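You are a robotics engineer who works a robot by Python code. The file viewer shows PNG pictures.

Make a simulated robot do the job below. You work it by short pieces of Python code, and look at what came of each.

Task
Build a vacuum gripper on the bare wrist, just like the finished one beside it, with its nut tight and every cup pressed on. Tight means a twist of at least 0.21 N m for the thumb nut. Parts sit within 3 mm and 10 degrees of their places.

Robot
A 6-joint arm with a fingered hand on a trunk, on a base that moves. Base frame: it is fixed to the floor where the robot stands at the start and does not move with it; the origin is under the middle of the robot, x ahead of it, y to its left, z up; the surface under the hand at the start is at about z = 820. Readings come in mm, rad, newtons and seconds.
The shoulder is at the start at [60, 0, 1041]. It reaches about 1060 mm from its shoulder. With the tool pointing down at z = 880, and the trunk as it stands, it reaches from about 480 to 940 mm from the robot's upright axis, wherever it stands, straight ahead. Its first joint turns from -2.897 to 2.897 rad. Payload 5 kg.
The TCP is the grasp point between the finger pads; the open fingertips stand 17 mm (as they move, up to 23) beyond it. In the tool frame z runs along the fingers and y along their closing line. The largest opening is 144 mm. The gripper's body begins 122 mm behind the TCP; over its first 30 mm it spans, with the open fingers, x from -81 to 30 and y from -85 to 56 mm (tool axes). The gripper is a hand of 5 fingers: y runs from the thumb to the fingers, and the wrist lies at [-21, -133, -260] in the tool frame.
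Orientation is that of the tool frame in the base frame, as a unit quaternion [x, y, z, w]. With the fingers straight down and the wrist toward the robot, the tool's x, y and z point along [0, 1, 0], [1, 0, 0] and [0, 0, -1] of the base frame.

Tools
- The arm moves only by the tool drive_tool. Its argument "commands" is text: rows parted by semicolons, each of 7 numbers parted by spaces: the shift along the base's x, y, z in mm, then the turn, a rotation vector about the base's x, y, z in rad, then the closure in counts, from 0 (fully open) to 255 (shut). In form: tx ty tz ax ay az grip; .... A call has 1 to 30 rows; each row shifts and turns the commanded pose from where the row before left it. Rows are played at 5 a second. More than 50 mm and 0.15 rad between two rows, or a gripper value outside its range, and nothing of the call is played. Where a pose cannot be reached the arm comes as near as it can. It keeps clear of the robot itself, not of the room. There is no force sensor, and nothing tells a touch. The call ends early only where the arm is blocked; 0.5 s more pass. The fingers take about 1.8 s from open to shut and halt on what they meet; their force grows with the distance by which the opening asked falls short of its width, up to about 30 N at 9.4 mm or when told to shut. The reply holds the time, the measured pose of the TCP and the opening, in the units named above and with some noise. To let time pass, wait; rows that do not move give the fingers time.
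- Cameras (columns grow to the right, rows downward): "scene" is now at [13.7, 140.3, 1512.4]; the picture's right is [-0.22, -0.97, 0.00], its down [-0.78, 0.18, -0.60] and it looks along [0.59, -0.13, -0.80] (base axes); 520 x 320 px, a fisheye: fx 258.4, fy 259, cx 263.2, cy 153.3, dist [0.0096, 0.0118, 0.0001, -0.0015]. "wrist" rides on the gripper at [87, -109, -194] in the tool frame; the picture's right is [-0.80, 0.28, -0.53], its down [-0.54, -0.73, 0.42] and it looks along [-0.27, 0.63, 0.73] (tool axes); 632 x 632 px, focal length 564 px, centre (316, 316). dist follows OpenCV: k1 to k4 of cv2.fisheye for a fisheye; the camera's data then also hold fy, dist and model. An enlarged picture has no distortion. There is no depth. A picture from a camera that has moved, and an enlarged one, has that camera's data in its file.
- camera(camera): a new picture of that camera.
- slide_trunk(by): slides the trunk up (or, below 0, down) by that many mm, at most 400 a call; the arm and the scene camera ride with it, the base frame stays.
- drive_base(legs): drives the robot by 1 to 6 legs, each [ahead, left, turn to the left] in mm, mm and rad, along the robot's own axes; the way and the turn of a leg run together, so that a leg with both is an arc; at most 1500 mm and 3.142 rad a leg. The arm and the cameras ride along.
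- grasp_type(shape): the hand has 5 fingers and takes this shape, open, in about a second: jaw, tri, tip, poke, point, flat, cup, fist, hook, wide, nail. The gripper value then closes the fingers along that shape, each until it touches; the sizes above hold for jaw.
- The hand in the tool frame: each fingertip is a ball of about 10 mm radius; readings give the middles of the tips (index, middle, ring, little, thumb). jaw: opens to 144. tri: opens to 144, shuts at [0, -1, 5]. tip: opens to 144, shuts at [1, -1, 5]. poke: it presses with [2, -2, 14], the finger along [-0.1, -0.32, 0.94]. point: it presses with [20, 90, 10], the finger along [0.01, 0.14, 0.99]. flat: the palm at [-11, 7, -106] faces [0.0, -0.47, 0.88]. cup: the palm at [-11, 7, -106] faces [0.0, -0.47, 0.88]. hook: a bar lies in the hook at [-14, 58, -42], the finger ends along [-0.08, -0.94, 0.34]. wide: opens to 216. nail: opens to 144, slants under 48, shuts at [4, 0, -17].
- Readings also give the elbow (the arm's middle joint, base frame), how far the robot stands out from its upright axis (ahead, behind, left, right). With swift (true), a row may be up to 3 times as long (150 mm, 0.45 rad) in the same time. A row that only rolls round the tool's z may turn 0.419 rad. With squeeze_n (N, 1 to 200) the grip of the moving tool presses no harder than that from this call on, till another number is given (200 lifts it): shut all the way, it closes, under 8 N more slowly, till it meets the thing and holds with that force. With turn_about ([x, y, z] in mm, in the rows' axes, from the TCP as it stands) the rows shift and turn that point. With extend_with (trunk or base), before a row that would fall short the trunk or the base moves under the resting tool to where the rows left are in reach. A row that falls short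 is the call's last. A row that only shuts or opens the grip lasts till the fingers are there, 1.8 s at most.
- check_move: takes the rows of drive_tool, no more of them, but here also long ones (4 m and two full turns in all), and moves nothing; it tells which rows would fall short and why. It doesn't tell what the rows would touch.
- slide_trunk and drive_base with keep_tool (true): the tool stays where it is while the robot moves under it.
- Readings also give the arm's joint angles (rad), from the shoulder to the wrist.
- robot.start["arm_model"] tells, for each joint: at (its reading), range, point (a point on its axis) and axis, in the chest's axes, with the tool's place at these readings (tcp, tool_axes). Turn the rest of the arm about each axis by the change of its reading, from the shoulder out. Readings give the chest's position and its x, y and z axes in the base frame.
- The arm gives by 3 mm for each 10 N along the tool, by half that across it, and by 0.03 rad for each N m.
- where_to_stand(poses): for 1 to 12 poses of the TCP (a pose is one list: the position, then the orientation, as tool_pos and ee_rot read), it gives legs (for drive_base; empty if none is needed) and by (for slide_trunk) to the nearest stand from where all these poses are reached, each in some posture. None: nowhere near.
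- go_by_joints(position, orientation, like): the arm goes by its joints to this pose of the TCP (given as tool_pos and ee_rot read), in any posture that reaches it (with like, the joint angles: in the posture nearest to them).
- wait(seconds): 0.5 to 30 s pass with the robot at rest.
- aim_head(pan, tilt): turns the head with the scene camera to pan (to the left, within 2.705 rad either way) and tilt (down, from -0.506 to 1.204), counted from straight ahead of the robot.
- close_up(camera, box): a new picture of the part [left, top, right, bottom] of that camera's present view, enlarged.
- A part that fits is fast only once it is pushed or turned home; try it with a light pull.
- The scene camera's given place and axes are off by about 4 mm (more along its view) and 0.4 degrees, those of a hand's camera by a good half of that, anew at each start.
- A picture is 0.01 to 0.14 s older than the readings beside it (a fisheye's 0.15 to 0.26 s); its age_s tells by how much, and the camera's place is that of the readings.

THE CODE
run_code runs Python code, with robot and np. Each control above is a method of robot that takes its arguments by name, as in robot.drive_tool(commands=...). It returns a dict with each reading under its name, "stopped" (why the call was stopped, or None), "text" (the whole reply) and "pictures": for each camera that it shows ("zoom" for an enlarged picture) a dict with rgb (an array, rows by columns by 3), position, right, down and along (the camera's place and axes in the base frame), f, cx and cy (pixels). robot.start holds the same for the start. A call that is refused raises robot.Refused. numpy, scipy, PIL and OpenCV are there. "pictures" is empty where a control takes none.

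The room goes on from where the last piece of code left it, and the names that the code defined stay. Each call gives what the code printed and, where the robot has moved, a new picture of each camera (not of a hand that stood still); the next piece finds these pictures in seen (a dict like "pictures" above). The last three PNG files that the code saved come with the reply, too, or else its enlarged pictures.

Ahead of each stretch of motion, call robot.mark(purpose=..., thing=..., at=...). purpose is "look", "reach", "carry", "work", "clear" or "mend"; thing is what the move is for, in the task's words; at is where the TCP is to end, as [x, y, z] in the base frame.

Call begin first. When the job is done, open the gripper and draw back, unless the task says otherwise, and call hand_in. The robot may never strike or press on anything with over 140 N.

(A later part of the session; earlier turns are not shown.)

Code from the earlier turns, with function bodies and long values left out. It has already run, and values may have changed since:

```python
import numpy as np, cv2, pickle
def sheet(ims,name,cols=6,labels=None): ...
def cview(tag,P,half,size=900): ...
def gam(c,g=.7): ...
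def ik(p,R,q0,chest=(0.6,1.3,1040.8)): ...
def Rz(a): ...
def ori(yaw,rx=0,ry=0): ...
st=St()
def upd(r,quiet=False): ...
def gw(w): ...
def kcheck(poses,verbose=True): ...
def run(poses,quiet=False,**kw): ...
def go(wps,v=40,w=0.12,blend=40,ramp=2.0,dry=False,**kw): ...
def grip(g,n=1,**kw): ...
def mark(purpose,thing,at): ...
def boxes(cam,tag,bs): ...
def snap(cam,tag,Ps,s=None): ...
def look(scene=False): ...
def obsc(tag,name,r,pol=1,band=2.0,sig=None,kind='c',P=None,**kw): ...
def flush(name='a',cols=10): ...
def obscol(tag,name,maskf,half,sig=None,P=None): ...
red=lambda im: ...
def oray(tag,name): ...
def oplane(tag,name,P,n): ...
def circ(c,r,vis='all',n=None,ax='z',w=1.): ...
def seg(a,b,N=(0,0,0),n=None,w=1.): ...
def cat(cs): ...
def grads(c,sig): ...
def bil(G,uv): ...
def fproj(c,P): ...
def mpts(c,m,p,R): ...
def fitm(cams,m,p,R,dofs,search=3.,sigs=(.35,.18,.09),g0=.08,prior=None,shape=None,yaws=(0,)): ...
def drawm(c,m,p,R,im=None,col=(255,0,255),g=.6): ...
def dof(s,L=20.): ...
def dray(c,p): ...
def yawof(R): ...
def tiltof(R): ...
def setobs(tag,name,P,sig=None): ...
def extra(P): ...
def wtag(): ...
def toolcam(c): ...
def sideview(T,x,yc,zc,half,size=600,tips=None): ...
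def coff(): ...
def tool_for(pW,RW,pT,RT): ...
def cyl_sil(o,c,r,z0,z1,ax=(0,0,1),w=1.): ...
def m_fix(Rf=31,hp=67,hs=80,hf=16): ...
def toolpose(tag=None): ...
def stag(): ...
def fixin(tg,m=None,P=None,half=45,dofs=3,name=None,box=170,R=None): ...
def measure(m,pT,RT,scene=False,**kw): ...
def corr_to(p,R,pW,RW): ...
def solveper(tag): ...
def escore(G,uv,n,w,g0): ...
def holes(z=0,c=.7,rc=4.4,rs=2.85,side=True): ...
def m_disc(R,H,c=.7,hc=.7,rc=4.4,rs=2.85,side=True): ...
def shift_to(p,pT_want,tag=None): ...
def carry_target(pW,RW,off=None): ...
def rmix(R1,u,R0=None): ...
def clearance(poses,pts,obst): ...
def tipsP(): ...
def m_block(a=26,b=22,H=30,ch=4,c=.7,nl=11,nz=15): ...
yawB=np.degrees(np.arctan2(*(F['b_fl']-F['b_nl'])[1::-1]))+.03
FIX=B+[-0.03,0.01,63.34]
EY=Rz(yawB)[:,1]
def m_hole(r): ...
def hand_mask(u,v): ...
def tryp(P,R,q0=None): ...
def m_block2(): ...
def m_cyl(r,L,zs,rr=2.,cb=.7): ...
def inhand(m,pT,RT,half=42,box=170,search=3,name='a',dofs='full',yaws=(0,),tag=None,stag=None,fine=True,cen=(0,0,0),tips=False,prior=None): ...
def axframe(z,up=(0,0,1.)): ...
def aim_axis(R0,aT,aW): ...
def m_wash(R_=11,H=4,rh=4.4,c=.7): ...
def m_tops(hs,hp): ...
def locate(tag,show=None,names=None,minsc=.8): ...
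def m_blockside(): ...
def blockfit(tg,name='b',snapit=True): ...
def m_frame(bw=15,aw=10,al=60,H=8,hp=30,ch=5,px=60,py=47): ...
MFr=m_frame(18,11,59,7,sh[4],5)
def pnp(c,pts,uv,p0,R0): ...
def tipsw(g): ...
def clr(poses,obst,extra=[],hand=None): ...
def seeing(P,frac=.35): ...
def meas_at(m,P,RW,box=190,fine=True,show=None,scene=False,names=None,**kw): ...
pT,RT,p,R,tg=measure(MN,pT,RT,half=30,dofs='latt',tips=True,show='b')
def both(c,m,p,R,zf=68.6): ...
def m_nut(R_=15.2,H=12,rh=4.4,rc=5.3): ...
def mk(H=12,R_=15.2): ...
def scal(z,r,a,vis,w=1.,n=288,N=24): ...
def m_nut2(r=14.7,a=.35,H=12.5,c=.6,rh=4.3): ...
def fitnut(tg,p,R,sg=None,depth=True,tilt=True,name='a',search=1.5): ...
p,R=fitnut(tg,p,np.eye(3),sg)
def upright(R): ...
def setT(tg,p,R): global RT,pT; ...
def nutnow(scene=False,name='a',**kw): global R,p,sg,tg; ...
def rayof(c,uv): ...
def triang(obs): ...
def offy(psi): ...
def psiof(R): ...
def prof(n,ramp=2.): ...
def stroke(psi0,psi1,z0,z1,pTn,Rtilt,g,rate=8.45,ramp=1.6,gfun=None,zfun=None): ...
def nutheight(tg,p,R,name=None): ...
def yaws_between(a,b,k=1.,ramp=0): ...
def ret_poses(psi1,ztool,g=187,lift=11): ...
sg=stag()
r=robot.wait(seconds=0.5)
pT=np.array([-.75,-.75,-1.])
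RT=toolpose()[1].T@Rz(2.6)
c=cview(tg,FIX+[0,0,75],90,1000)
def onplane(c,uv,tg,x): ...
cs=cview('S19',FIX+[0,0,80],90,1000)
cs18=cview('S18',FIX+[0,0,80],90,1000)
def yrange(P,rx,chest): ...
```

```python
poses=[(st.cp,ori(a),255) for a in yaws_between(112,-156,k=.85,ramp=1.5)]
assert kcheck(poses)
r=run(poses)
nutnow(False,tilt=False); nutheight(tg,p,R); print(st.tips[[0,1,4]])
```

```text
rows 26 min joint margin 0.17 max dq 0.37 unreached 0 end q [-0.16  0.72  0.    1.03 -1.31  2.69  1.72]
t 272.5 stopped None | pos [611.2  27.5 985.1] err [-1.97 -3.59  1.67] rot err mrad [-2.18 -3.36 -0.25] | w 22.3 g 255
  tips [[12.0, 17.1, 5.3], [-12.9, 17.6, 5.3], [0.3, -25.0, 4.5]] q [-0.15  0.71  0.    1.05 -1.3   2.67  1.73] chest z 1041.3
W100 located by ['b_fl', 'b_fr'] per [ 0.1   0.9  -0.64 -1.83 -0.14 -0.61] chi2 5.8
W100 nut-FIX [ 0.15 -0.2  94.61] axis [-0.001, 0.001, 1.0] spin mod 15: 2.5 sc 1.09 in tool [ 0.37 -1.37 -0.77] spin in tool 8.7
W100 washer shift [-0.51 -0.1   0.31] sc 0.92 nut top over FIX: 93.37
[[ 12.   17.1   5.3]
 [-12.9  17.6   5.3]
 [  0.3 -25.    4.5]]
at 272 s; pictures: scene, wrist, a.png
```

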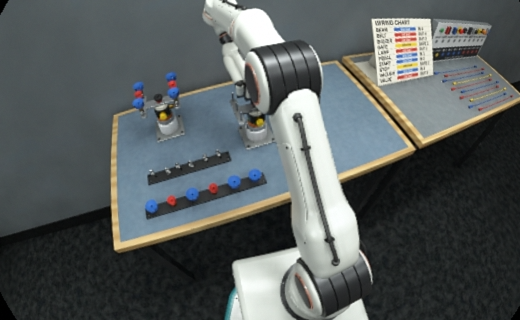

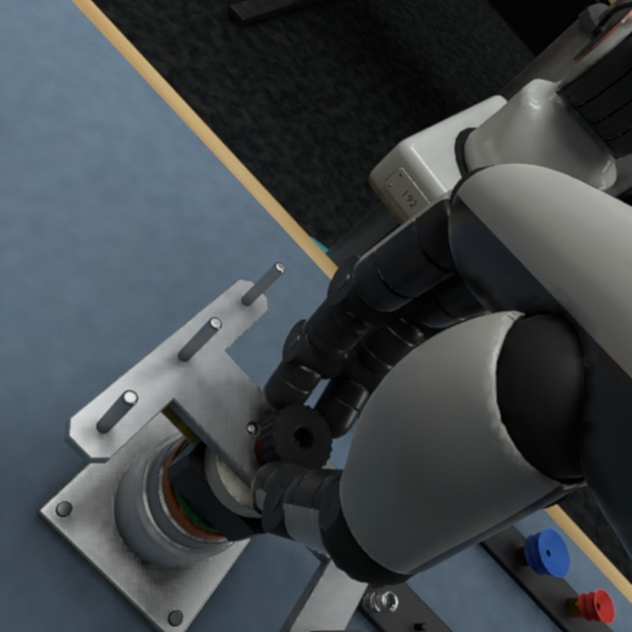

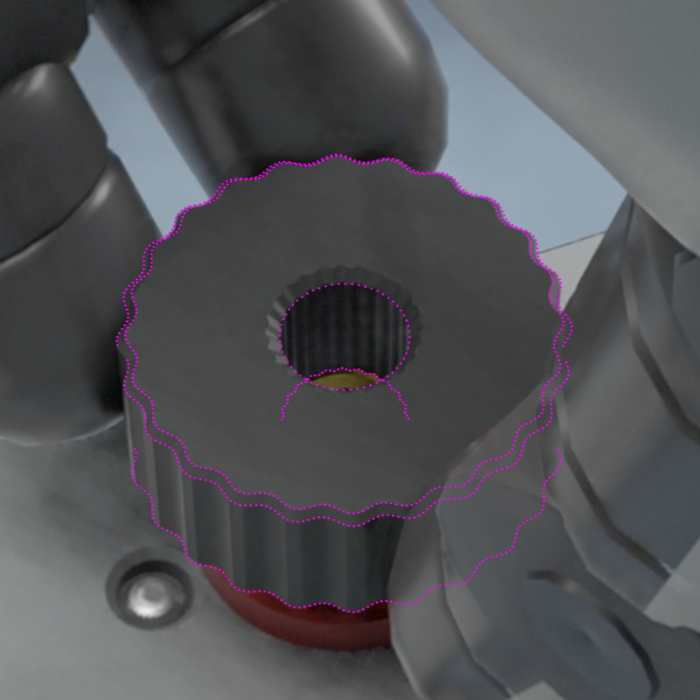

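```python
def ret_poses(psi1,ztool,g=187,lift=16):
    psi0=psiof(st.cR); p0=st.cp.copy(); pe=FIX+[0,0,ztool]+np.array([.2,1.7,-1.4]); pm=np.r_[pe[:2],p0[2]+lift]; out=[]
    out.append(((p0+pm)/2,ori(psi0+2),g)); out.append((pm,ori(psi0+9),g))
    out+=[(pm,ori(a),g) for a in yaws_between(psi0+9,psi1-11)]
    out+=[(pm+(pe-pm)*.4,ori(psi1-3),g),(pm+(pe-pm)*.85,ori(psi1),g),(pe,ori(psi1),g)]
    return out
def retake(psi1,ztool,znut):
    global pT,RT
    r=grip(187,1)
    if st.w<33: r=grip(187,2)
    poses=ret_poses(psi1,ztool); assert kcheck(poses)
    r=run(poses)
    tp,tR=toolpose(); pT=tR.T@(FIX+[0,0,znut]-tp); RT=tR.T
    nutnow(False,tilt=False); nutheight(tg,p,R); print(st.tips[[0,1,4]].tolist())
retake(91,95.0,94.5)
```

```text
t 274.0 stopped None | pos [610.6  27.  984.7] err [-2.57 -4.09  1.27] rot err mrad [-2.27  3.85  4.19] | w 39.8 g 187
  tips [[12.7, 29.0, 3.8], [-13.0, 28.7, 5.5], [-0.6, -31.4, 3.7]] q [-0.15  0.71  0.    1.05 -1.31  2.67  1.72] chest z 1041.3
rows 23 min joint margin 0.15 max dq 0.41 unreached 0 end q [ 0.17  0.44  0.    1.47  0.13  1.69 -2.44]
t 279.1 stopped None | pos [613.7  26.3 984.5] err [-0.47 -4.68  0.41] rot err mrad [-2.   -0.02 -3.45] | w 39.8 g 187
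  tips [[12.7, 29.0, 3.8], [-13.0, 28.7, 5.5], [-0.6, -31.4, 3.7]] q [ 0.18  0.43  0.    1.47  0.12  1.7  -2.45] chest z 1041.3
W101 located by ['b_nl', 'b_nr', 'scr_nl'] per [-0.63  0.19 -0.63 -0.68 -0.81  0.8 ] chi2 3.7
W101 nut-FIX [ 0.02  0.3  94.14] axis [-0.003, 0.004, 1.0] spin mod 15: 2.5 sc 1.28 in tool [0.27 2.1  0.99] spin in tool 1.5
W101 washer shift [0.06 0.36 0.22] sc 1.16 nut top over FIX: 93.82
[[12.7, 29.0, 3.8], [-13.0, 28.7, 5.5], [-0.6, -31.4, 3.7]]
at 279 s; pictures: scene, wrist, a.png
```

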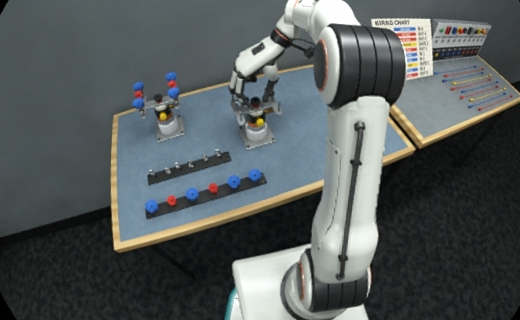

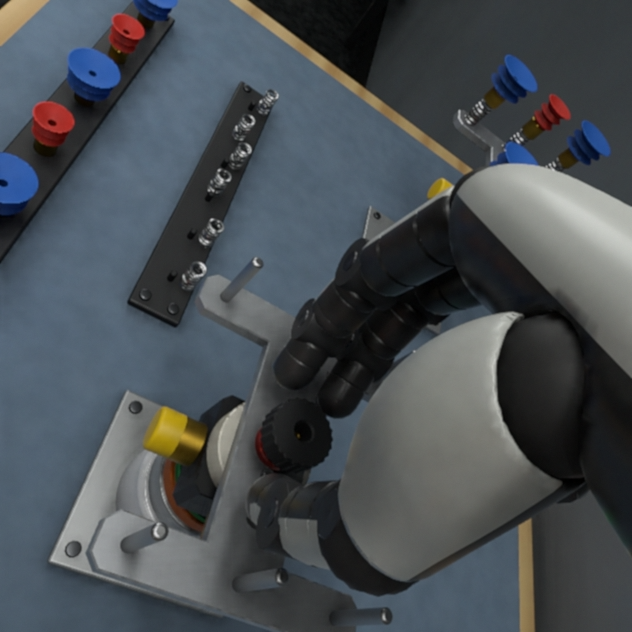

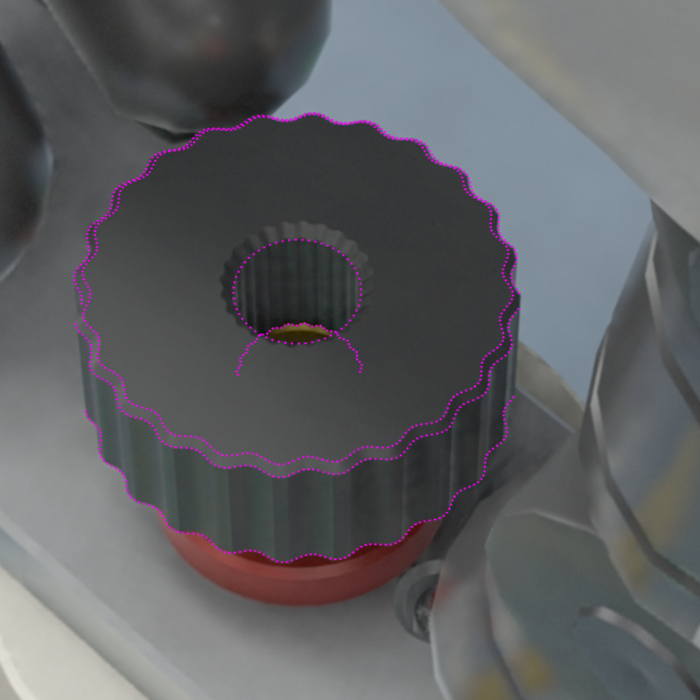

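```python
tagMod=tg
boxes('wrist',tg,[(505,88,106),(560,125,106),(258,110,106),(228,168,106),(200,255,106),(150,290,106),(250,285,106)])
def turn_stroke(psi1=-157,k=.85):
    r=grip(255,1,squeeze_n=10)
    poses=[(st.cp,ori(a),255) for a in yaws_between(psiof(st.cR),psi1,k=k,ramp=1.5)]
    assert kcheck(poses)
    r=run(poses)
    nutnow(False,tilt=False); nutheight(tg,p,R); print(st.tips[[0,1,4]].tolist())
turn_stroke()
```

```text
t 280.4 stopped None | pos [613.7  26.7 984.5] err [-0.47 -4.28  0.41] rot err mrad [-2.   -0.02 -3.45] | w 22.9 g 255
  tips [[12.0, 20.3, 5.7], [-12.9, 21.3, 5.6], [-0.5, -23.0, 3.9]] q [ 0.18  0.43  0.    1.47  0.12  1.7  -2.45] chest z 1041.2
rows 25 min joint margin 0.15 max dq 0.36 unreached 0 end q [-0.15  0.73  0.    1.02 -1.33  2.72  1.71]
t 285.8 stopped None | pos [611.7  28.3 984.4] err [-2.47 -2.68  0.31] rot err mrad [-5.54 -1.13 -2.75] | w 22.1 g 255
  tips [[11.8, 18.7, 4.9], [-12.7, 18.8, 5.7], [-0.5, -23.0, 3.9]] q [-0.15  0.71  0.    1.04 -1.32  2.7   1.73] chest z 1041.3
W102 located by ['b_fl', 'b_fr'] per [-0.16  0.89 -0.71 -1.84 -0.59 -0.47] chi2 6.1
W102 nut-FIX [-0.23 -0.19 93.63] axis [-0.006, 0.001, 1.0] spin mod 15: 12.5 sc 1.03 in tool [0.56 0.21 1.12] spin in tool 4.7
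W102 washer shift [-0.68 -0.11  0.41] sc 0.85 nut top over FIX: 92.57
[[11.8, 18.7, 4.9], [-12.7, 18.8, 5.7], [-0.5, -23.0, 3.9]]
at 286 s; pictures: scene, wrist, a.png
```

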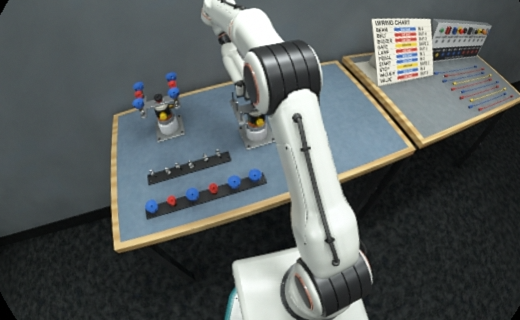

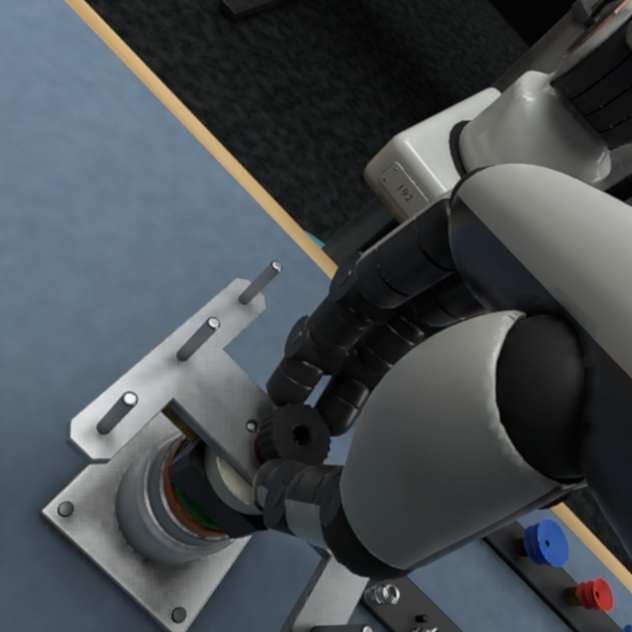

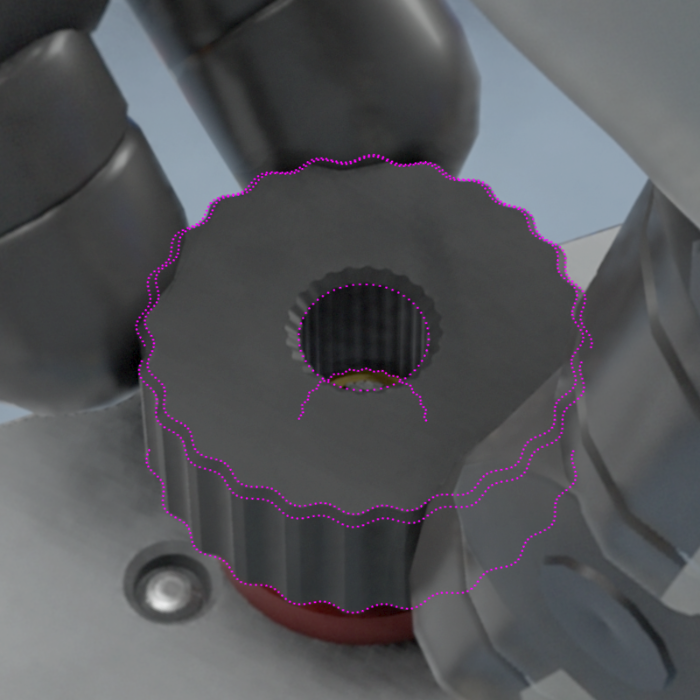

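```python
retake(91,94.2,93.5)
assert abs(pT[0])<2.5 and abs(pT[1])<3.5 and -1<pT[2]<2.5, pT
turn_stroke()
```

```text
t 287.3 stopped None | pos [611.5  27.4 986.4] err [-2.67 -3.58  2.31] rot err mrad [ 0.56 -2.77  2.8 ] | w 38.9 g 187
  tips [[12.0, 29.0, 5.3], [-12.5, 28.6, 4.9], [-0.7, -31.6, 4.0]] q [-0.15  0.71  0.    1.04 -1.31  2.69  1.72] chest z 1041.3
rows 23 min joint margin 0.12 max dq 0.41 unreached 0 end q [ 0.17  0.44  0.    1.47  0.13  1.69 -2.44]
t 292.2 stopped None | pos [613.2  27.2 983.4] err [-0.97 -3.78  0.11] rot err mrad [ 2.03 -3.98  2.55] | w 39.0 g 187
  tips [[12.0, 29.0, 5.3], [-12.5, 28.6, 4.9], [-0.7, -31.6, 4.0]] q [ 0.18  0.43  0.    1.48  0.13  1.7  -2.46] chest z 1041.3
W103 located by ['b_nl', 'b_nr', 'scr_nl'] per [ 0.17  0.75 -0.1  -0.77 -0.47 -1.37] chi2 3.4
W103 nut-FIX [ 0.32  0.48 92.86] axis [-0.01, -0.002, 1.0] spin mod 15: 11.8 sc 1.24 in tool [-0.33  1.67  0.71] spin in tool 10.5
W103 washer shift [0.13 0.35 0.24] sc 1.12 nut top over FIX: 92.92
[[12.0, 29.0, 5.3], [-12.5, 28.6, 4.9], [-0.7, -31.6, 4.0]]
t 293.5 stopped None | pos [613.1  27.6 983.9] err [-1.07 -3.38  0.61] rot err mrad [-0.    0.    2.55] | w 23.0 g 255
  tips [[12.0, 21.0, 5.6], [-12.1, 21.9, 5.1], [0.6, -24.6, 3.9]] q [ 0.18  0.43  0.    1.48  0.13  1.7  -2.45] chest z 1041.3
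rows 25 min joint margin 0.15 max dq 0.36 unreached 0 end q [-0.15  0.73  0.    1.02 -1.32  2.71  1.71]
t 299.0 stopped None | pos [613.3  29.1 983.7] err [-0.87 -1.88  0.41] rot err mrad [-10.52  -5.03  -7.18] | w 22.2 g 255
  tips [[12.3, 19.6, 5.8], [-11.5, 20.2, 4.3], [0.3, -23.7, 4.5]] q [-0.15  0.72  0.    1.03 -1.31  2.69  1.74] chest z 1041.3
W104 located by ['b_fl', 'b_fr'] per [-0.01  0.53 -0.23 -0.75 -0.29 -0.75] chi2 1.8
W104 nut-FIX [ 0.02  0.06 92.97] axis [-0.001, 0.005, 1.0] spin mod 15: 10.9 sc 1.04 in tool [0.83 0.98 0.86] spin in tool 3.3
W104 washer shift [ 1.88  0.8  -1.08] sc 0.71 nut top over FIX: 96.31
[[12.3, 19.6, 5.8], [-11.5, 20.2, 4.3], [0.3, -23.7, 4.5]]
at 299 s; pictures: scene, wrist, a.png
```

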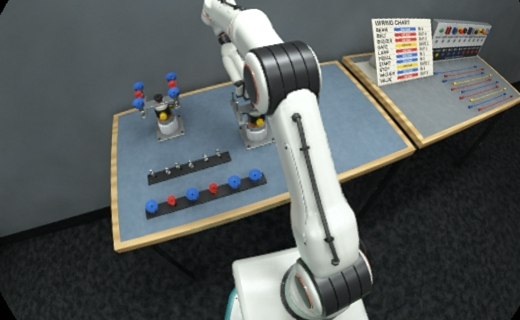

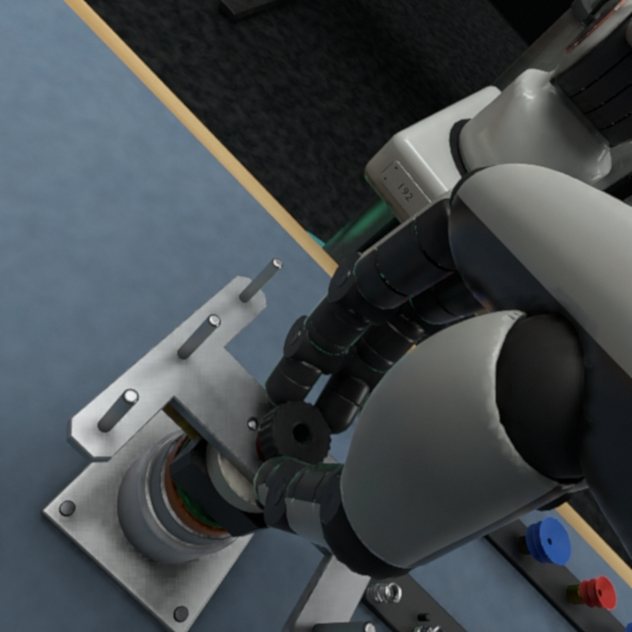

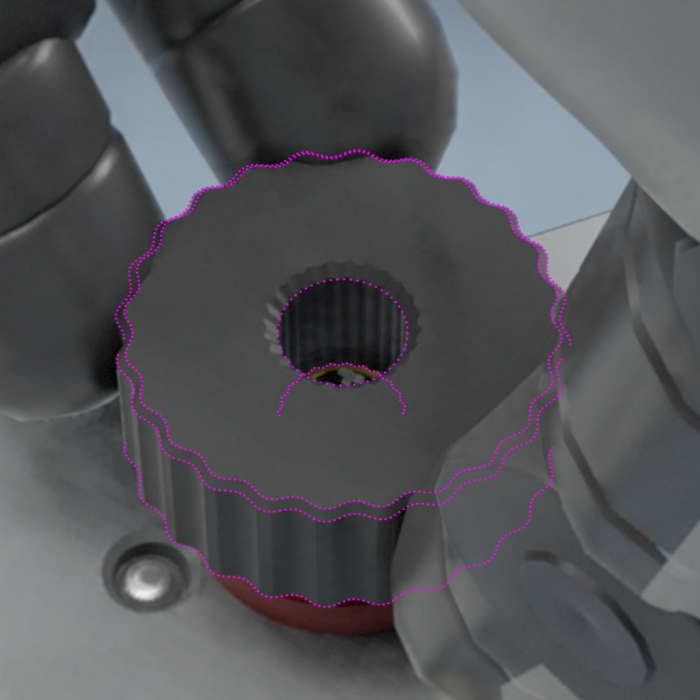

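```python
retake(91,93.6,92.6)
assert abs(pT[0])<2.5 and abs(pT[1])<3.5 and -1<pT[2]<2.5, pT
nutheight(tg,p,R,name='b')
turn_stroke()
```

```text
t 300.5 stopped None | pos [612.9  28.8 983.9] err [-1.27 -2.18  0.61] rot err mrad [-2.21 -3.34  0.03] | w 39.1 g 187
  tips [[12.6, 29.2, 5.8], [-12.1, 29.8, 3.6], [-0.7, -31.0, 4.5]] q [-0.15  0.72  0.    1.04 -1.31  2.69  1.73] chest z 1041.3
rows 23 min joint margin 0.13 max dq 0.41 unreached 0 end q [ 0.17  0.44  0.    1.47  0.13  1.69 -2.44]
t 305.4 stopped None | pos [611.4  28.6 984.8] err [-2.77 -2.38  2.11] rot err mrad [2.   0.02 2.55] | w 39.3 g 187
  tips [[12.6, 29.2, 5.8], [-12.1, 29.8, 3.6], [-0.7, -31.0, 4.5]] q [ 0.18  0.43  0.    1.48  0.12  1.7  -2.45] chest z 1041.3
W105 located by ['b_nl', 'b_nr', 'scr_nl'] per [-0.38  1.16 -0.73 -2.07 -1.02 -0.5 ] chi2 9.3
W105 nut-FIX [ 0.37  0.37 91.92] axis [-0.008, -0.0, 1.0] spin mod 15: 10.4 sc 1.26 in tool [-1.01  0.46  1.8 ] spin in tool 9.1
W105 washer shift [0.33 0.03 0.15] sc 0.96 nut top over FIX: 92.19
[[12.6, 29.2, 5.8], [-12.1, 29.8, 3.6], [-0.7, -31.0, 4.5]]
W105 washer shift [0.33 0.03 0.15] sc 0.96 nut top over FIX: 92.19
t 306.7 stopped None | pos [611.4  28.3 984.8] err [-2.77 -2.68  2.11] rot err mrad [3.96 4.04 0.55] | w 21.2 g 255
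  tips [[12.8, 18.8, 5.9], [-11.7, 20.3, 6.1], [-0.1, -22.8, 4.6]] q [ 0.18  0.43  0.    1.48  0.12  1.7  -2.45] chest z 1041.3
rows 25 min joint margin 0.16 max dq 0.36 unreached 0 end q [-0.15  0.73  0.    1.02 -1.32  2.71  1.72]
t 312.4 stopped None | pos [612.8  26.9 984.5] err [-1.37 -4.08  1.81] rot err mrad [-0.   -0.    0.03] | w 21.3 g 255
  tips [[11.6, 18.5, 4.9], [-12.3, 18.9, 4.9], [-1.6, -22.9, 4.4]] q [-0.15  0.72  0.    1.03 -1.32  2.7   1.71] chest z 1041.3
W106 located by ['b_fl', 'b_fr'] per [-0.27  0.67 -0.61 -1.53 -0.65 -0.06] chi2 4.2
W106 nut-FIX [-0.2   0.36 91.43] axis [0.005, -0.009, 1.0] spin mod 15: 10.4 sc 1.01 in tool [-0.34  0.55  2.62] spin in tool 2.4
W106 washer shift [ 1.67  0.42 -1.02] sc 0.69 nut top over FIX: 94.94
[[11.6, 18.5, 4.9], [-12.3, 18.9, 4.9], [-1.6, -22.9, 4.4]]
at 312 s; pictures: scene, wrist, b.png, a.png
```

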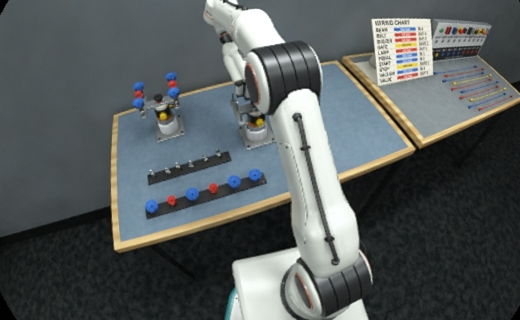

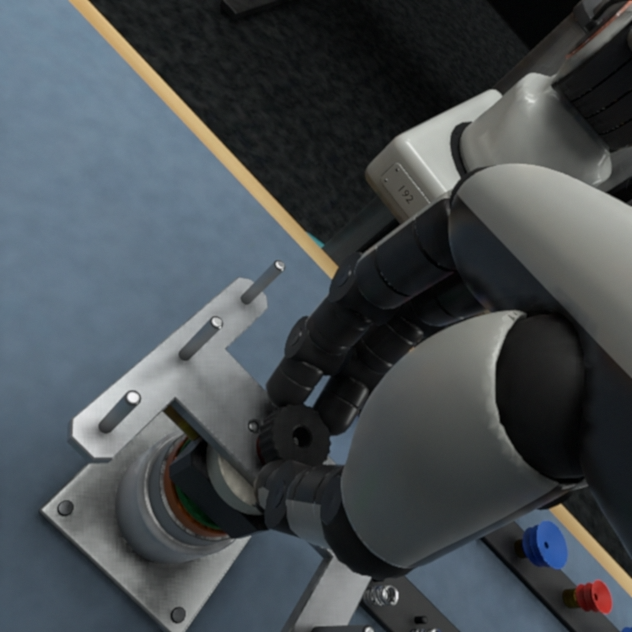

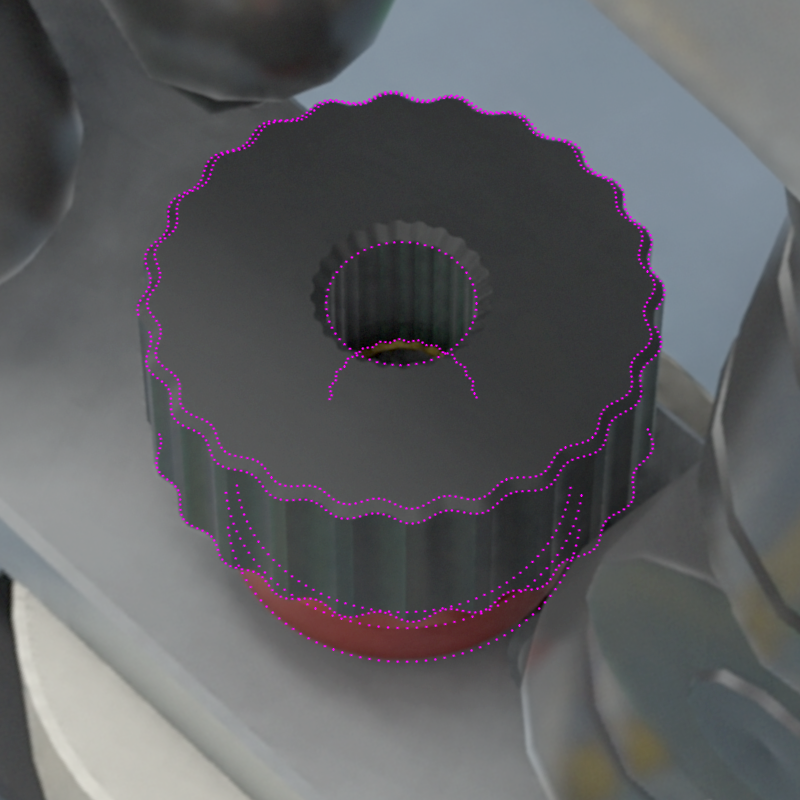

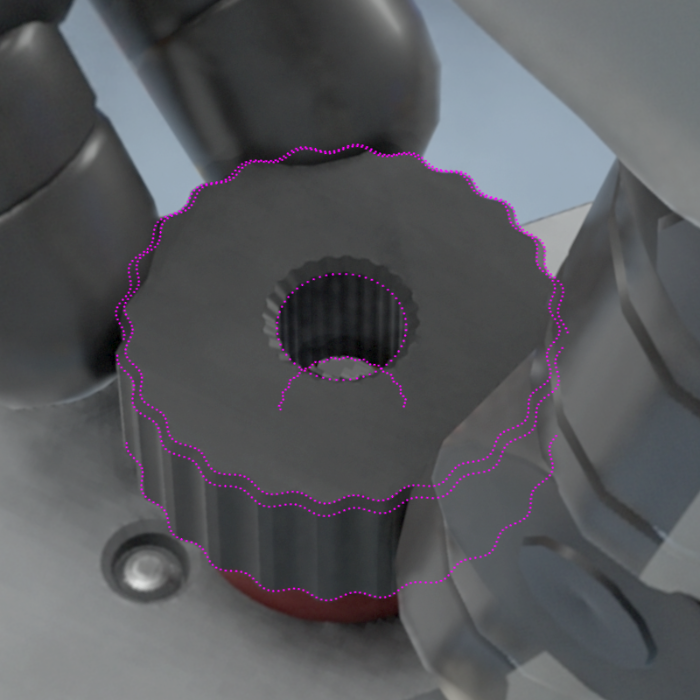

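```python
r=grip(187,1)
if st.w<33: r=grip(187,2)
poses=ret_poses(91,92.2)
poses[-3]=(poses[-3][0],ori(88,-1.2),187); poses[-2]=(poses[-2][0],ori(91,-2.6),187); poses[-1]=(poses[-1][0],ori(91,-3),187)
assert kcheck(poses)
r=run(poses)
tp,tR=toolpose(); pT=tR.T@(FIX+[0,0,91.6]-tp); RT=tR.T
nutnow(False,tilt=False); nutheight(tg,p,R,name='b'); print(st.tips[[0,1,4]].tolist())
```

```text
t 313.9 stopped None | pos [612.6  26.8 984.6] err [-1.57 -4.18  1.91] rot err mrad [-0.   -0.    0.03] | w 37.6 g 187
  tips [[12.1, 28.6, 6.3], [-12.2, 29.1, 6.3], [0.3, -30.4, 4.6]] q [-0.15  0.72  0.    1.03 -1.32  2.7   1.71] chest z 1041.3
rows 23 min joint margin 0.13 max dq 0.41 unreached 0 end q [ 0.2   0.46  0.    1.47  0.16  1.72 -2.49]
t 318.9 stopped None | pos [611.1  27.9 980.1] err [-3.07 -3.08 -1.19] rot err mrad [-0.38  1.47  2.59] | w 37.6 g 187
  tips [[12.1, 28.6, 6.3], [-12.2, 29.1, 6.3], [0.3, -30.4, 4.6]] q [ 0.2   0.45  0.    1.48  0.15  1.73 -2.5 ] chest z 1041.3
W107 located by ['b_nl', 'b_nr', 'scr_nl'] per [ 0.18  0.69 -0.91 -0.52  0.28 -0.66] chi2 4.6
W107 nut-FIX [ 0.83  0.81 89.99] axis [0.003, -0.047, 0.999] spin mod 15: 11.3 sc 1.02 in tool [-1.75  1.05  0.69] spin in tool 10.0
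W107 washer shift [0.31 0.09 0.19] sc 0.97 nut top over FIX: 90.94
[[12.1, 28.6, 6.3], [-12.2, 29.1, 6.3], [0.3, -30.4, 4.6]]
at 319 s; pictures: scene, wrist, a.png, b.png
```

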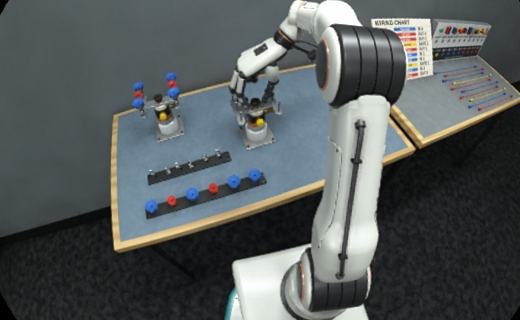

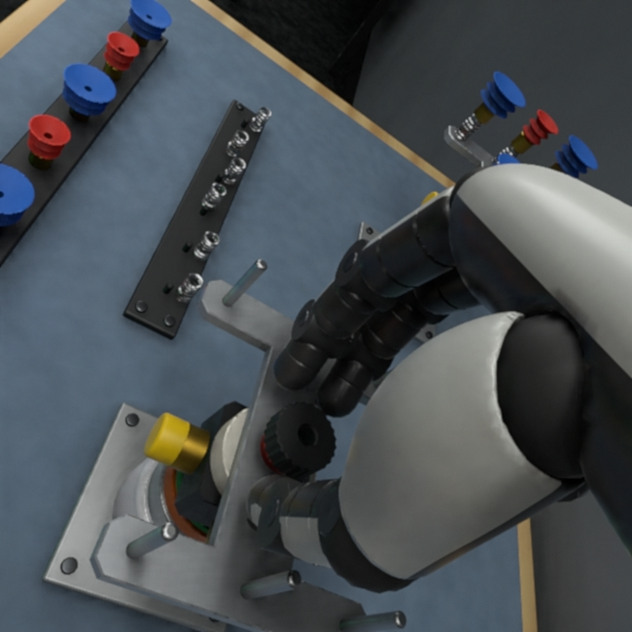

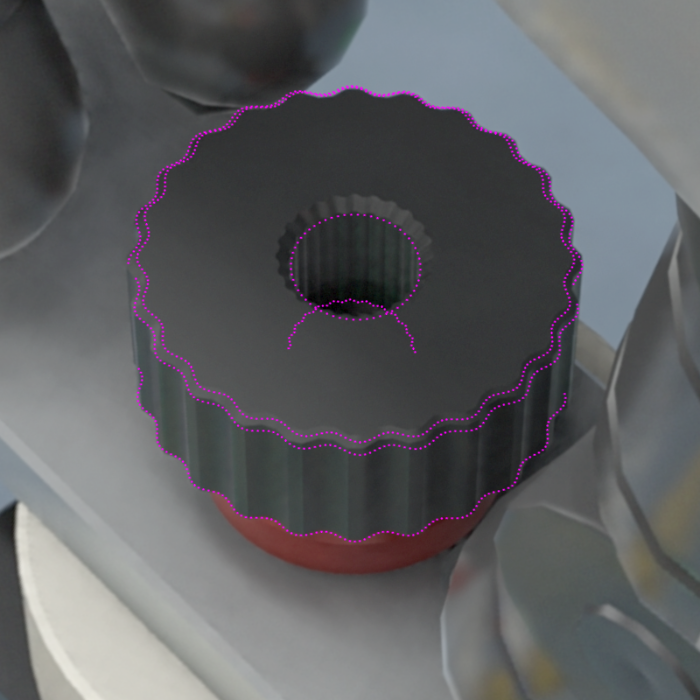

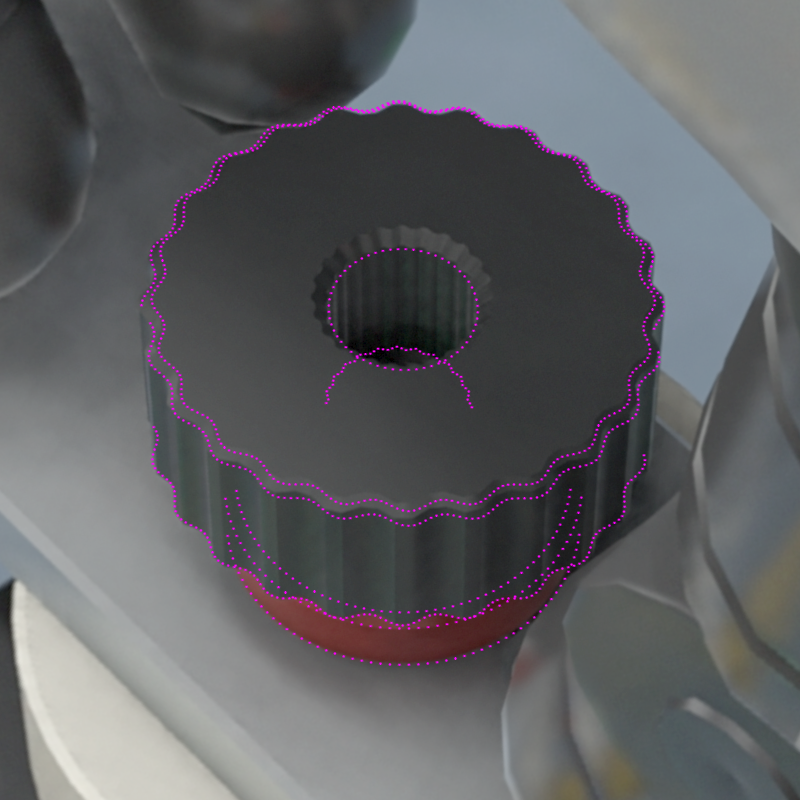

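```python
p,R=fitnut(tg,FIX+[0,0,91.5],np.eye(3),tilt=False,name=None); setT(tg,p,R); nutheight(tg,p,R)
r=grip(255,1,squeeze_n=14)
cp0=st.cp.copy()
def roll_to(psi1,rx=-3,rate=8.4,dz=0,ramp=1.5):
    a0=psiof(st.cR); p0=st.cp.copy(); n=int(np.ceil(abs(psi1-a0)/rate+ramp))
    return [(p0+[0,0,dz*u],ori(a0+(psi1-a0)*u,rx),255) for u in prof(n,ramp)]
poses=roll_to(-40); assert kcheck(poses)
r=run(poses)
def nutup(name='a',z=91.3):
    global p,R,tg
    look(); tg=wtag(); P=FIX+[0,0,z]; snap('wrist',tg,[P],190); snap('wrist',tg,[P]); locate(tg)
    p,R=fitnut(tg,P,np.eye(3),tilt=False,name=name); setT(tg,p,R); print(st.tips[[0,1,4]].tolist())
nutup()
```

```text
W107 nut-FIX [ 0.39  0.35 91.11] axis [0.0, 0.0, 1.0] spin mod 15: 10.5 sc 1.30 in tool [-1.3   0.66 -0.45] spin in tool 9.2
W107 washer shift [0.31 0.09 0.19] sc 0.97 nut top over FIX: 91.26
t 320.2 stopped None | pos [611.1  28.1 980. ] err [-3.07 -2.88 -1.29] rot err mrad [-0.38  1.47  2.59] | w 21.8 g 255
  tips [[13.1, 17.9, 5.0], [-12.5, 20.1, 5.7], [0.0, -23.5, 4.0]] q [ 0.2   0.45  0.    1.48  0.15  1.73 -2.49] chest z 1041.2
rows 18 min joint margin 0.46 max dq 0.44 unreached 0 end q [-0.25  0.06  0.    2.   -1.06  0.94  1.19]
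t 324.4 stopped None | pos [614.   29.  982.1] err [-0.17 -1.98  0.81] rot err mrad [ 0.16 -6.37  1.06] | w 19.3 g 255
  tips [[12.0, 18.7, 6.5], [-12.0, 19.3, 6.1], [0.2, -23.2, 4.0]] q [-0.25  0.05  0.    2.01 -1.06  0.94  1.2 ] chest z 1041.3
W108 located by ['b_fl'] per [-0.54 -0.1  -0.21  0.07 -0.97  0.29] chi2 1.6
W108 nut-FIX [ 0.08 -0.23 91.21] axis [0.0, 0.0, 1.0] spin mod 15: 3.6 sc 1.03 in tool [-0.41  0.75  0.31] spin in tool 13.6
[[12.0, 18.7, 6.5], [-12.0, 19.3, 6.1], [0.2, -23.2, 4.0]]
at 324 s; pictures: scene, wrist, a.png
```

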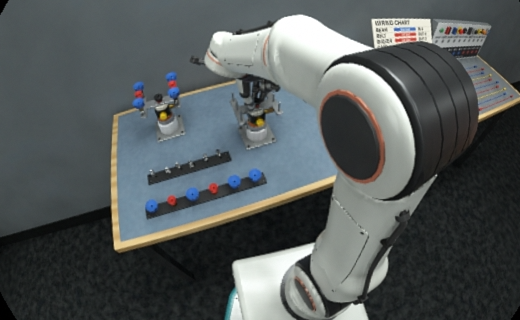

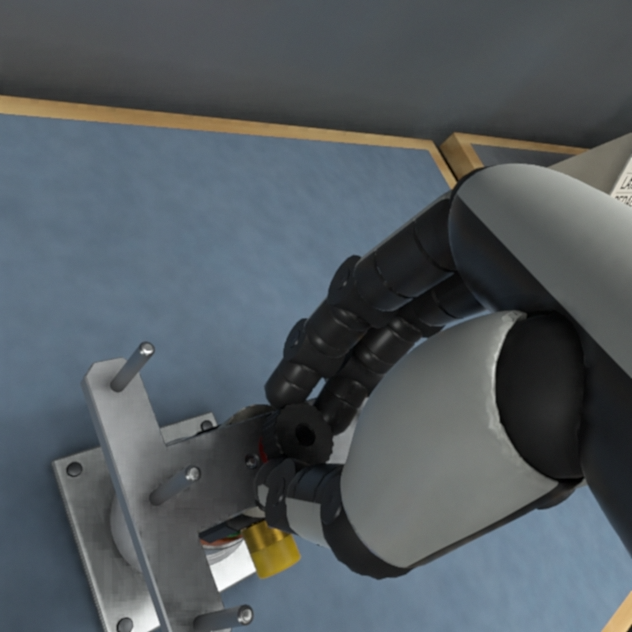

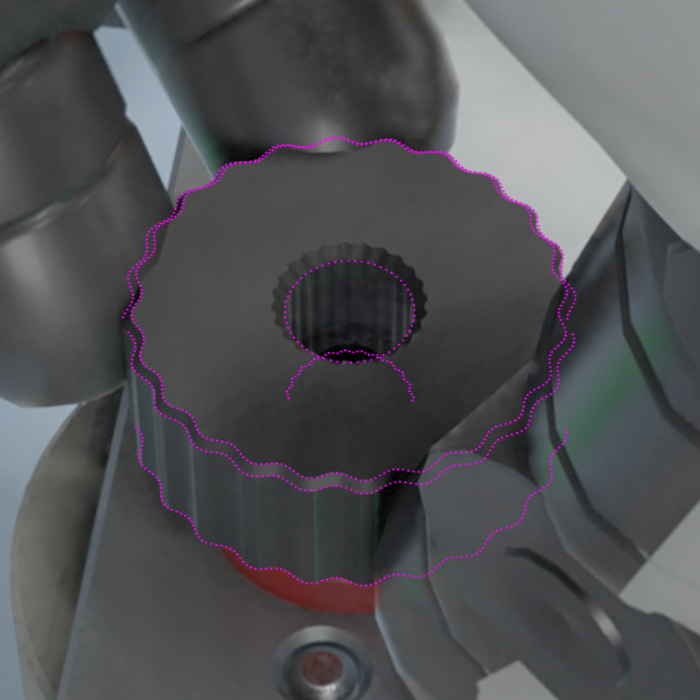

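```python
poses=roll_to(-92.5); assert kcheck(poses)
r=run(poses)
nutup(z=91)
```

```text
rows 8 min joint margin 0.58 max dq 0.14 unreached 0 end q [-0.32  0.4   0.    1.56 -1.21  1.8   1.53]
t 326.4 stopped None | pos [614.8  26.8 983. ] err [ 0.63 -4.18  1.71] rot err mrad [-1.71 -1.17 -2.37] | w 19.3 g 255
  tips [[11.7, 17.0, 5.4], [-12.0, 19.3, 6.1], [-0.7, -23.6, 4.3]] q [-0.32  0.39  0.    1.57 -1.21  1.8   1.52] chest z 1041.2
W109 located by ['b_fl', 'b_fr'] per [-0.45  0.31  0.06 -0.05 -1.44 -1.06] chi2 4.0
W109 nut-FIX [ 0.17  0.32 91.62] axis [0.0, 0.0, 1.0] spin mod 15: 12.7 sc 1.10 in tool [-0.12 -0.08  0.25] spin in tool 0.3
[[11.7, 17.0, 5.4], [-12.0, 19.3, 6.1], [-0.7, -23.6, 4.3]]
at 326 s; pictures: scene, wrist, a.png
```

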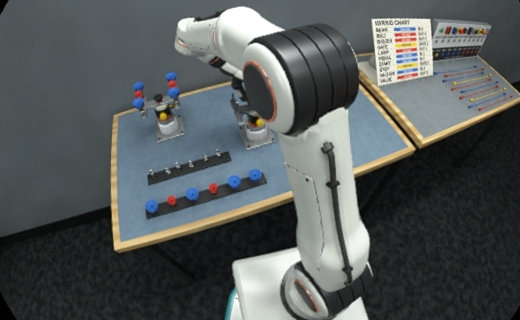

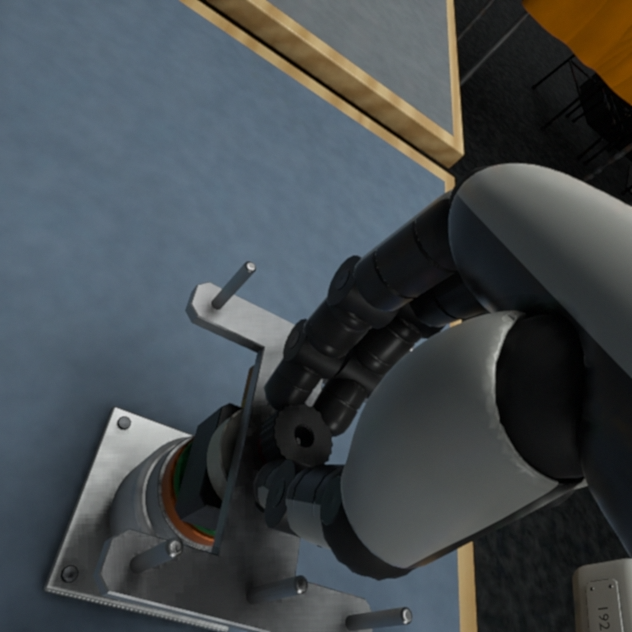

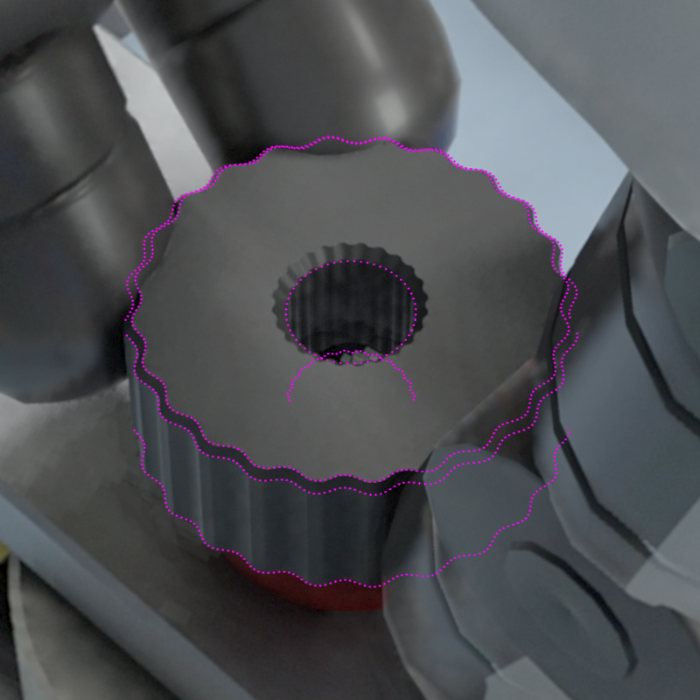

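```python
poses=roll_to(-145); assert kcheck(poses)
r=run(poses)
nutup(z=91)
```

```text
rows 8 min joint margin 0.18 max dq 0.14 unreached 0 end q [-0.2   0.73  0.    1.05 -1.42  2.68  1.56]
t 328.4 stopped None | pos [614.   26.9 981.3] err [-0.17 -4.08  0.01] rot err mrad [-2.43 -5.66  1.45] | w 20.6 g 255
  tips [[12.1, 16.7, 5.1], [-13.0, 18.2, 5.1], [-1.7, -23.5, 4.0]] q [-0.19  0.71  0.    1.07 -1.4   2.65  1.58] chest z 1041.2
W110 located by ['b_fr'] per [ 0.04  0.71 -0.21 -1.16 -0.09 -0.49] chi2 2.5
W110 nut-FIX [-0.31  0.11 91.  ] axis [0.0, 0.0, 1.0] spin mod 15: 10.7 sc 1.07 in tool [-0.56  0.16  0.79] spin in tool 5.6
[[12.1, 16.7, 5.1], [-13.0, 18.2, 5.1], [-1.7, -23.5, 4.0]]
at 328 s; pictures: scene, wrist, a.png
```

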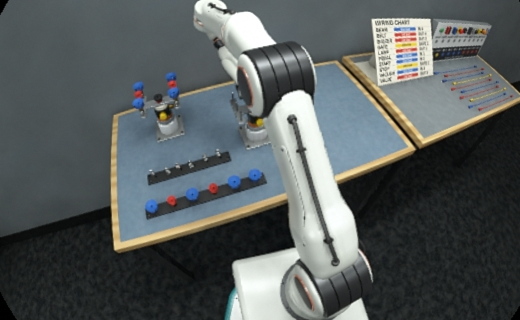

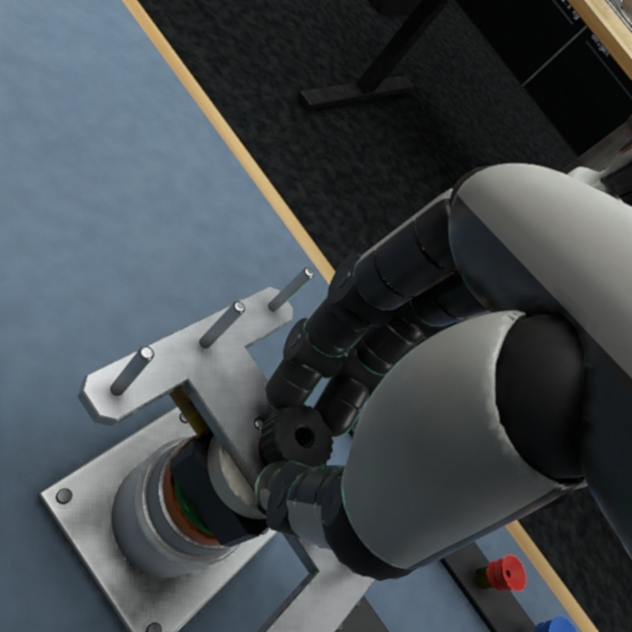

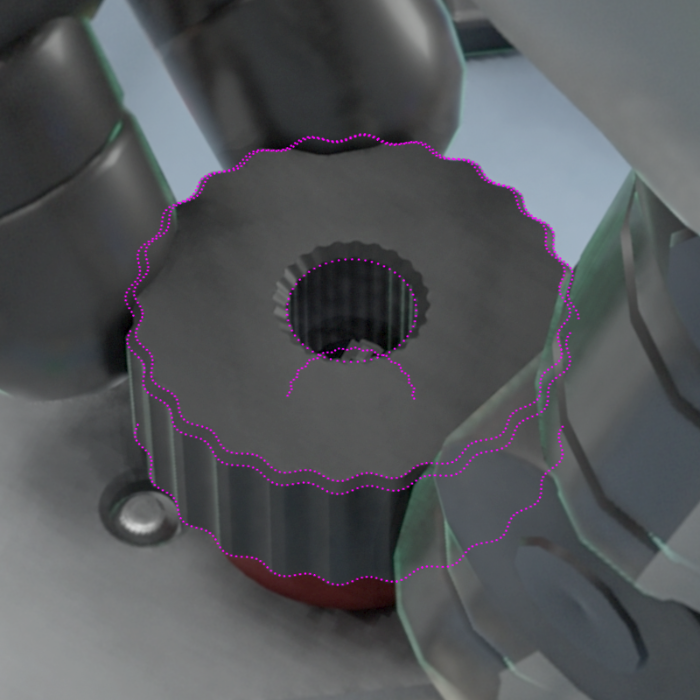

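```python
r=grip(187,1)
if st.w<33: r=grip(187,2)
psi0=psiof(st.cR); p0=st.cp.copy(); pe=FIX+[0,0,90.5]+np.array([.6,2.2,-1.0]); pm=np.r_[pe[:2],p0[2]+17]
a1=60; n=int(np.ceil((a1-psi0)/8.4+1.5)); u=prof(n,1.5); poses=[]
for i,uu in enumerate(u):
    lift=min(1,(i+1)/2.,(n-1-i)/3.)
    poses.append((p0+(pe-p0)*uu+[0,0,17*lift],ori(psi0+(a1-psi0)*uu,-3),187))
assert kcheck(poses)
r=run(poses)
nutup(z=91)
```

```text
t 329.9 stopped None | pos [611.7  29.  983.3] err [-2.47 -1.98  2.01] rot err mrad [ 3.88 -2.18  1.26] | w 39.2 g 187
  tips [[13.0, 29.1, 4.6], [-11.9, 28.4, 5.1], [0.5, -30.7, 3.7]] q [-0.19  0.71  0.    1.06 -1.4   2.66  1.58] chest z 1041.3
rows 26 min joint margin 0.19 max dq 0.44 unreached 0 end q [ 0.21  0.24  0.    1.77  0.46  1.22 -1.98]
t 335.7 stopped None | pos [612.   26.7 980.7] err [-2.57 -4.78  0.71] rot err mrad [-3.52  4.58  1.68] | w 39.3 g 187
  tips [[13.0, 29.1, 4.6], [-11.9, 28.4, 5.1], [0.5, -30.7, 3.7]] q [ 0.22  0.24  0.    1.77  0.45  1.23 -1.99] chest z 1041.3
W111 located by ['b_nl', 'b_nr', 'scr_nl', 'scr_nr', 'scr_fr'] per [-0.24  0.74 -0.52 -0.44 -0.49 -1.52] chi2 6.5
W111 nut-FIX [ 0.4   0.24 90.71] axis [0.0, 0.0, 1.0] spin mod 15: 11.2 sc 1.34 in tool [ 0.55  2.52 -1.78] spin in tool 10.9
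[[13.0, 29.1, 4.6], [-11.9, 28.4, 5.1], [0.5, -30.7, 3.7]]
at 336 s; pictures: scene, wrist, a.png
```

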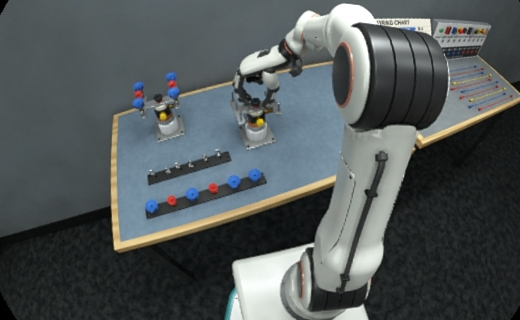

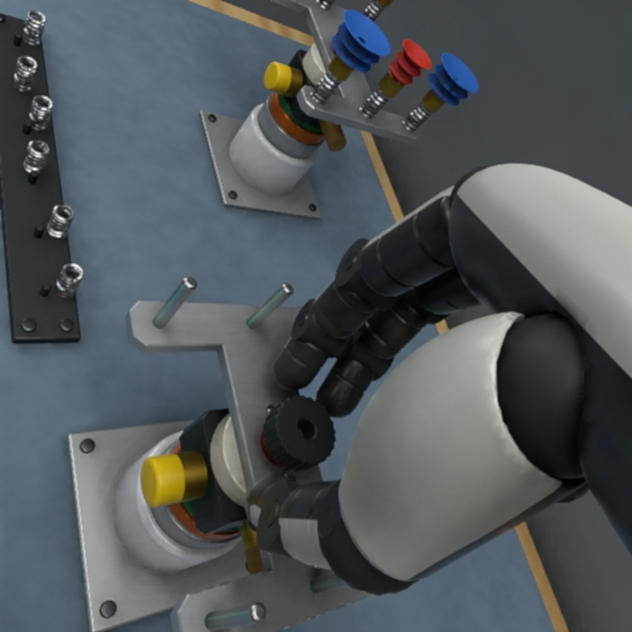

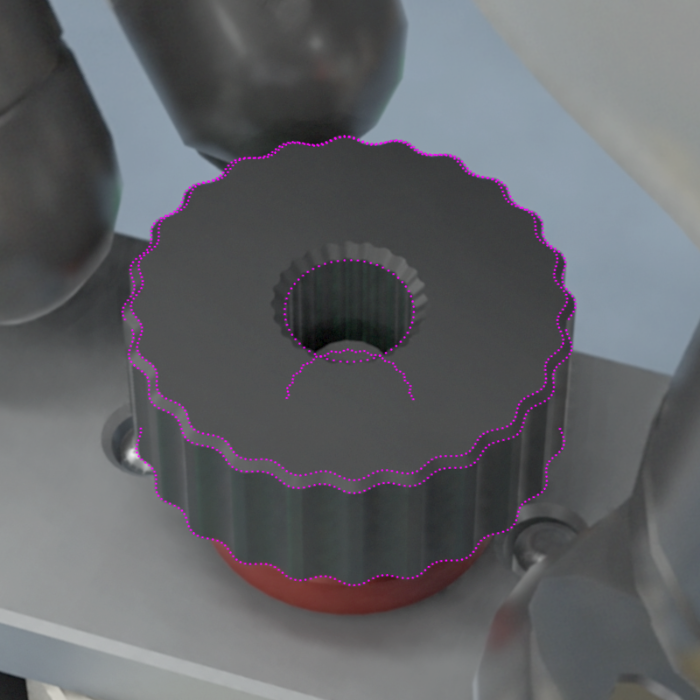

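```python
tagMod2=tg
boxes('wrist',tg,[(53,53,106),(53,135,106),(60,250,106),(53,310,106),(345,58,106),(420,85,106),(160,310,106),(270,305,106),(235,579,106)])
spin=yawof(R)%15; tot=0
r=grip(255,1,squeeze_n=25)
def tstep(d,name='a'):
    global spin,tot
    if d: r=run(roll_to(psiof(st.cR)-d,ramp=.5))
    nutup(z=91,name=name); s=yawof(R)%15; dn=(spin-s+1.5)%15-1.5; spin=s; tot+=dn; print('hand turned',d,'nut followed %.1f, in all %.1f'%(dn,tot))
tstep(0,'b'); tstep(12)
```

```text
t 337.2 stopped None | pos [611.7  26.4 980.4] err [-2.87 -5.08  0.41] rot err mrad [-3.52  4.58  1.68] | w 22.5 g 255
  tips [[12.4, 20.1, 5.9], [-12.9, 21.1, 4.9], [0.0, -20.7, 3.9]] q [ 0.22  0.24  0.    1.77  0.45  1.23 -1.99] chest z 1040.2
W112 located by ['b_nl', 'b_nr', 'scr_nl', 'scr_nr', 'scr_fr'] per [-0.3   0.8  -0.56 -0.53 -0.39 -1.53] chi2 6.7
W112 nut-FIX [ 0.35  0.19 90.8 ] axis [0.0, 0.0, 1.0] spin mod 15: 11.0 sc 1.10 in tool [ 0.49  2.94 -2.15] spin in tool 10.7
[[12.4, 20.1, 5.9], [-12.9, 21.1, 4.9], [0.0, -20.7, 3.9]]
hand turned 0 nut followed 0.2, in all 0.2
t 338.1 stopped None | pos [609.8  26.2 979.6] err [-4.77 -5.28 -0.39] rot err mrad [-0.32  7.29  2.99] | w 21.5 g 255
  tips [[13.0, 19.8, 4.9], [-12.9, 20.0, 5.5], [-2.2, -19.4, 3.9]] q [ 0.2   0.16  0.    1.88  0.52  1.03 -1.77] chest z 1040.2
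W113 located by ['b_nl', 'b_nr', 'scr_nl', 'scr_nr', 'scr_fr'] per [-0.27  0.2   0.03  0.45 -3.43 -3.31] chi2 16.6
W113 nut-FIX [ 0.1   0.12 90.81] axis [0.0, 0.0, 1.0] spin mod 15: 5.0 sc 1.09 in tool [ 0.3   2.84 -2.36] spin in tool 1.7
[[13.0, 19.8, 4.9], [-12.9, 20.0, 5.5], [-2.2, -19.4, 3.9]]
hand turned 12 nut followed 6.0, in all 6.1
at 338 s; pictures: scene, wrist, b.png, a.png
```

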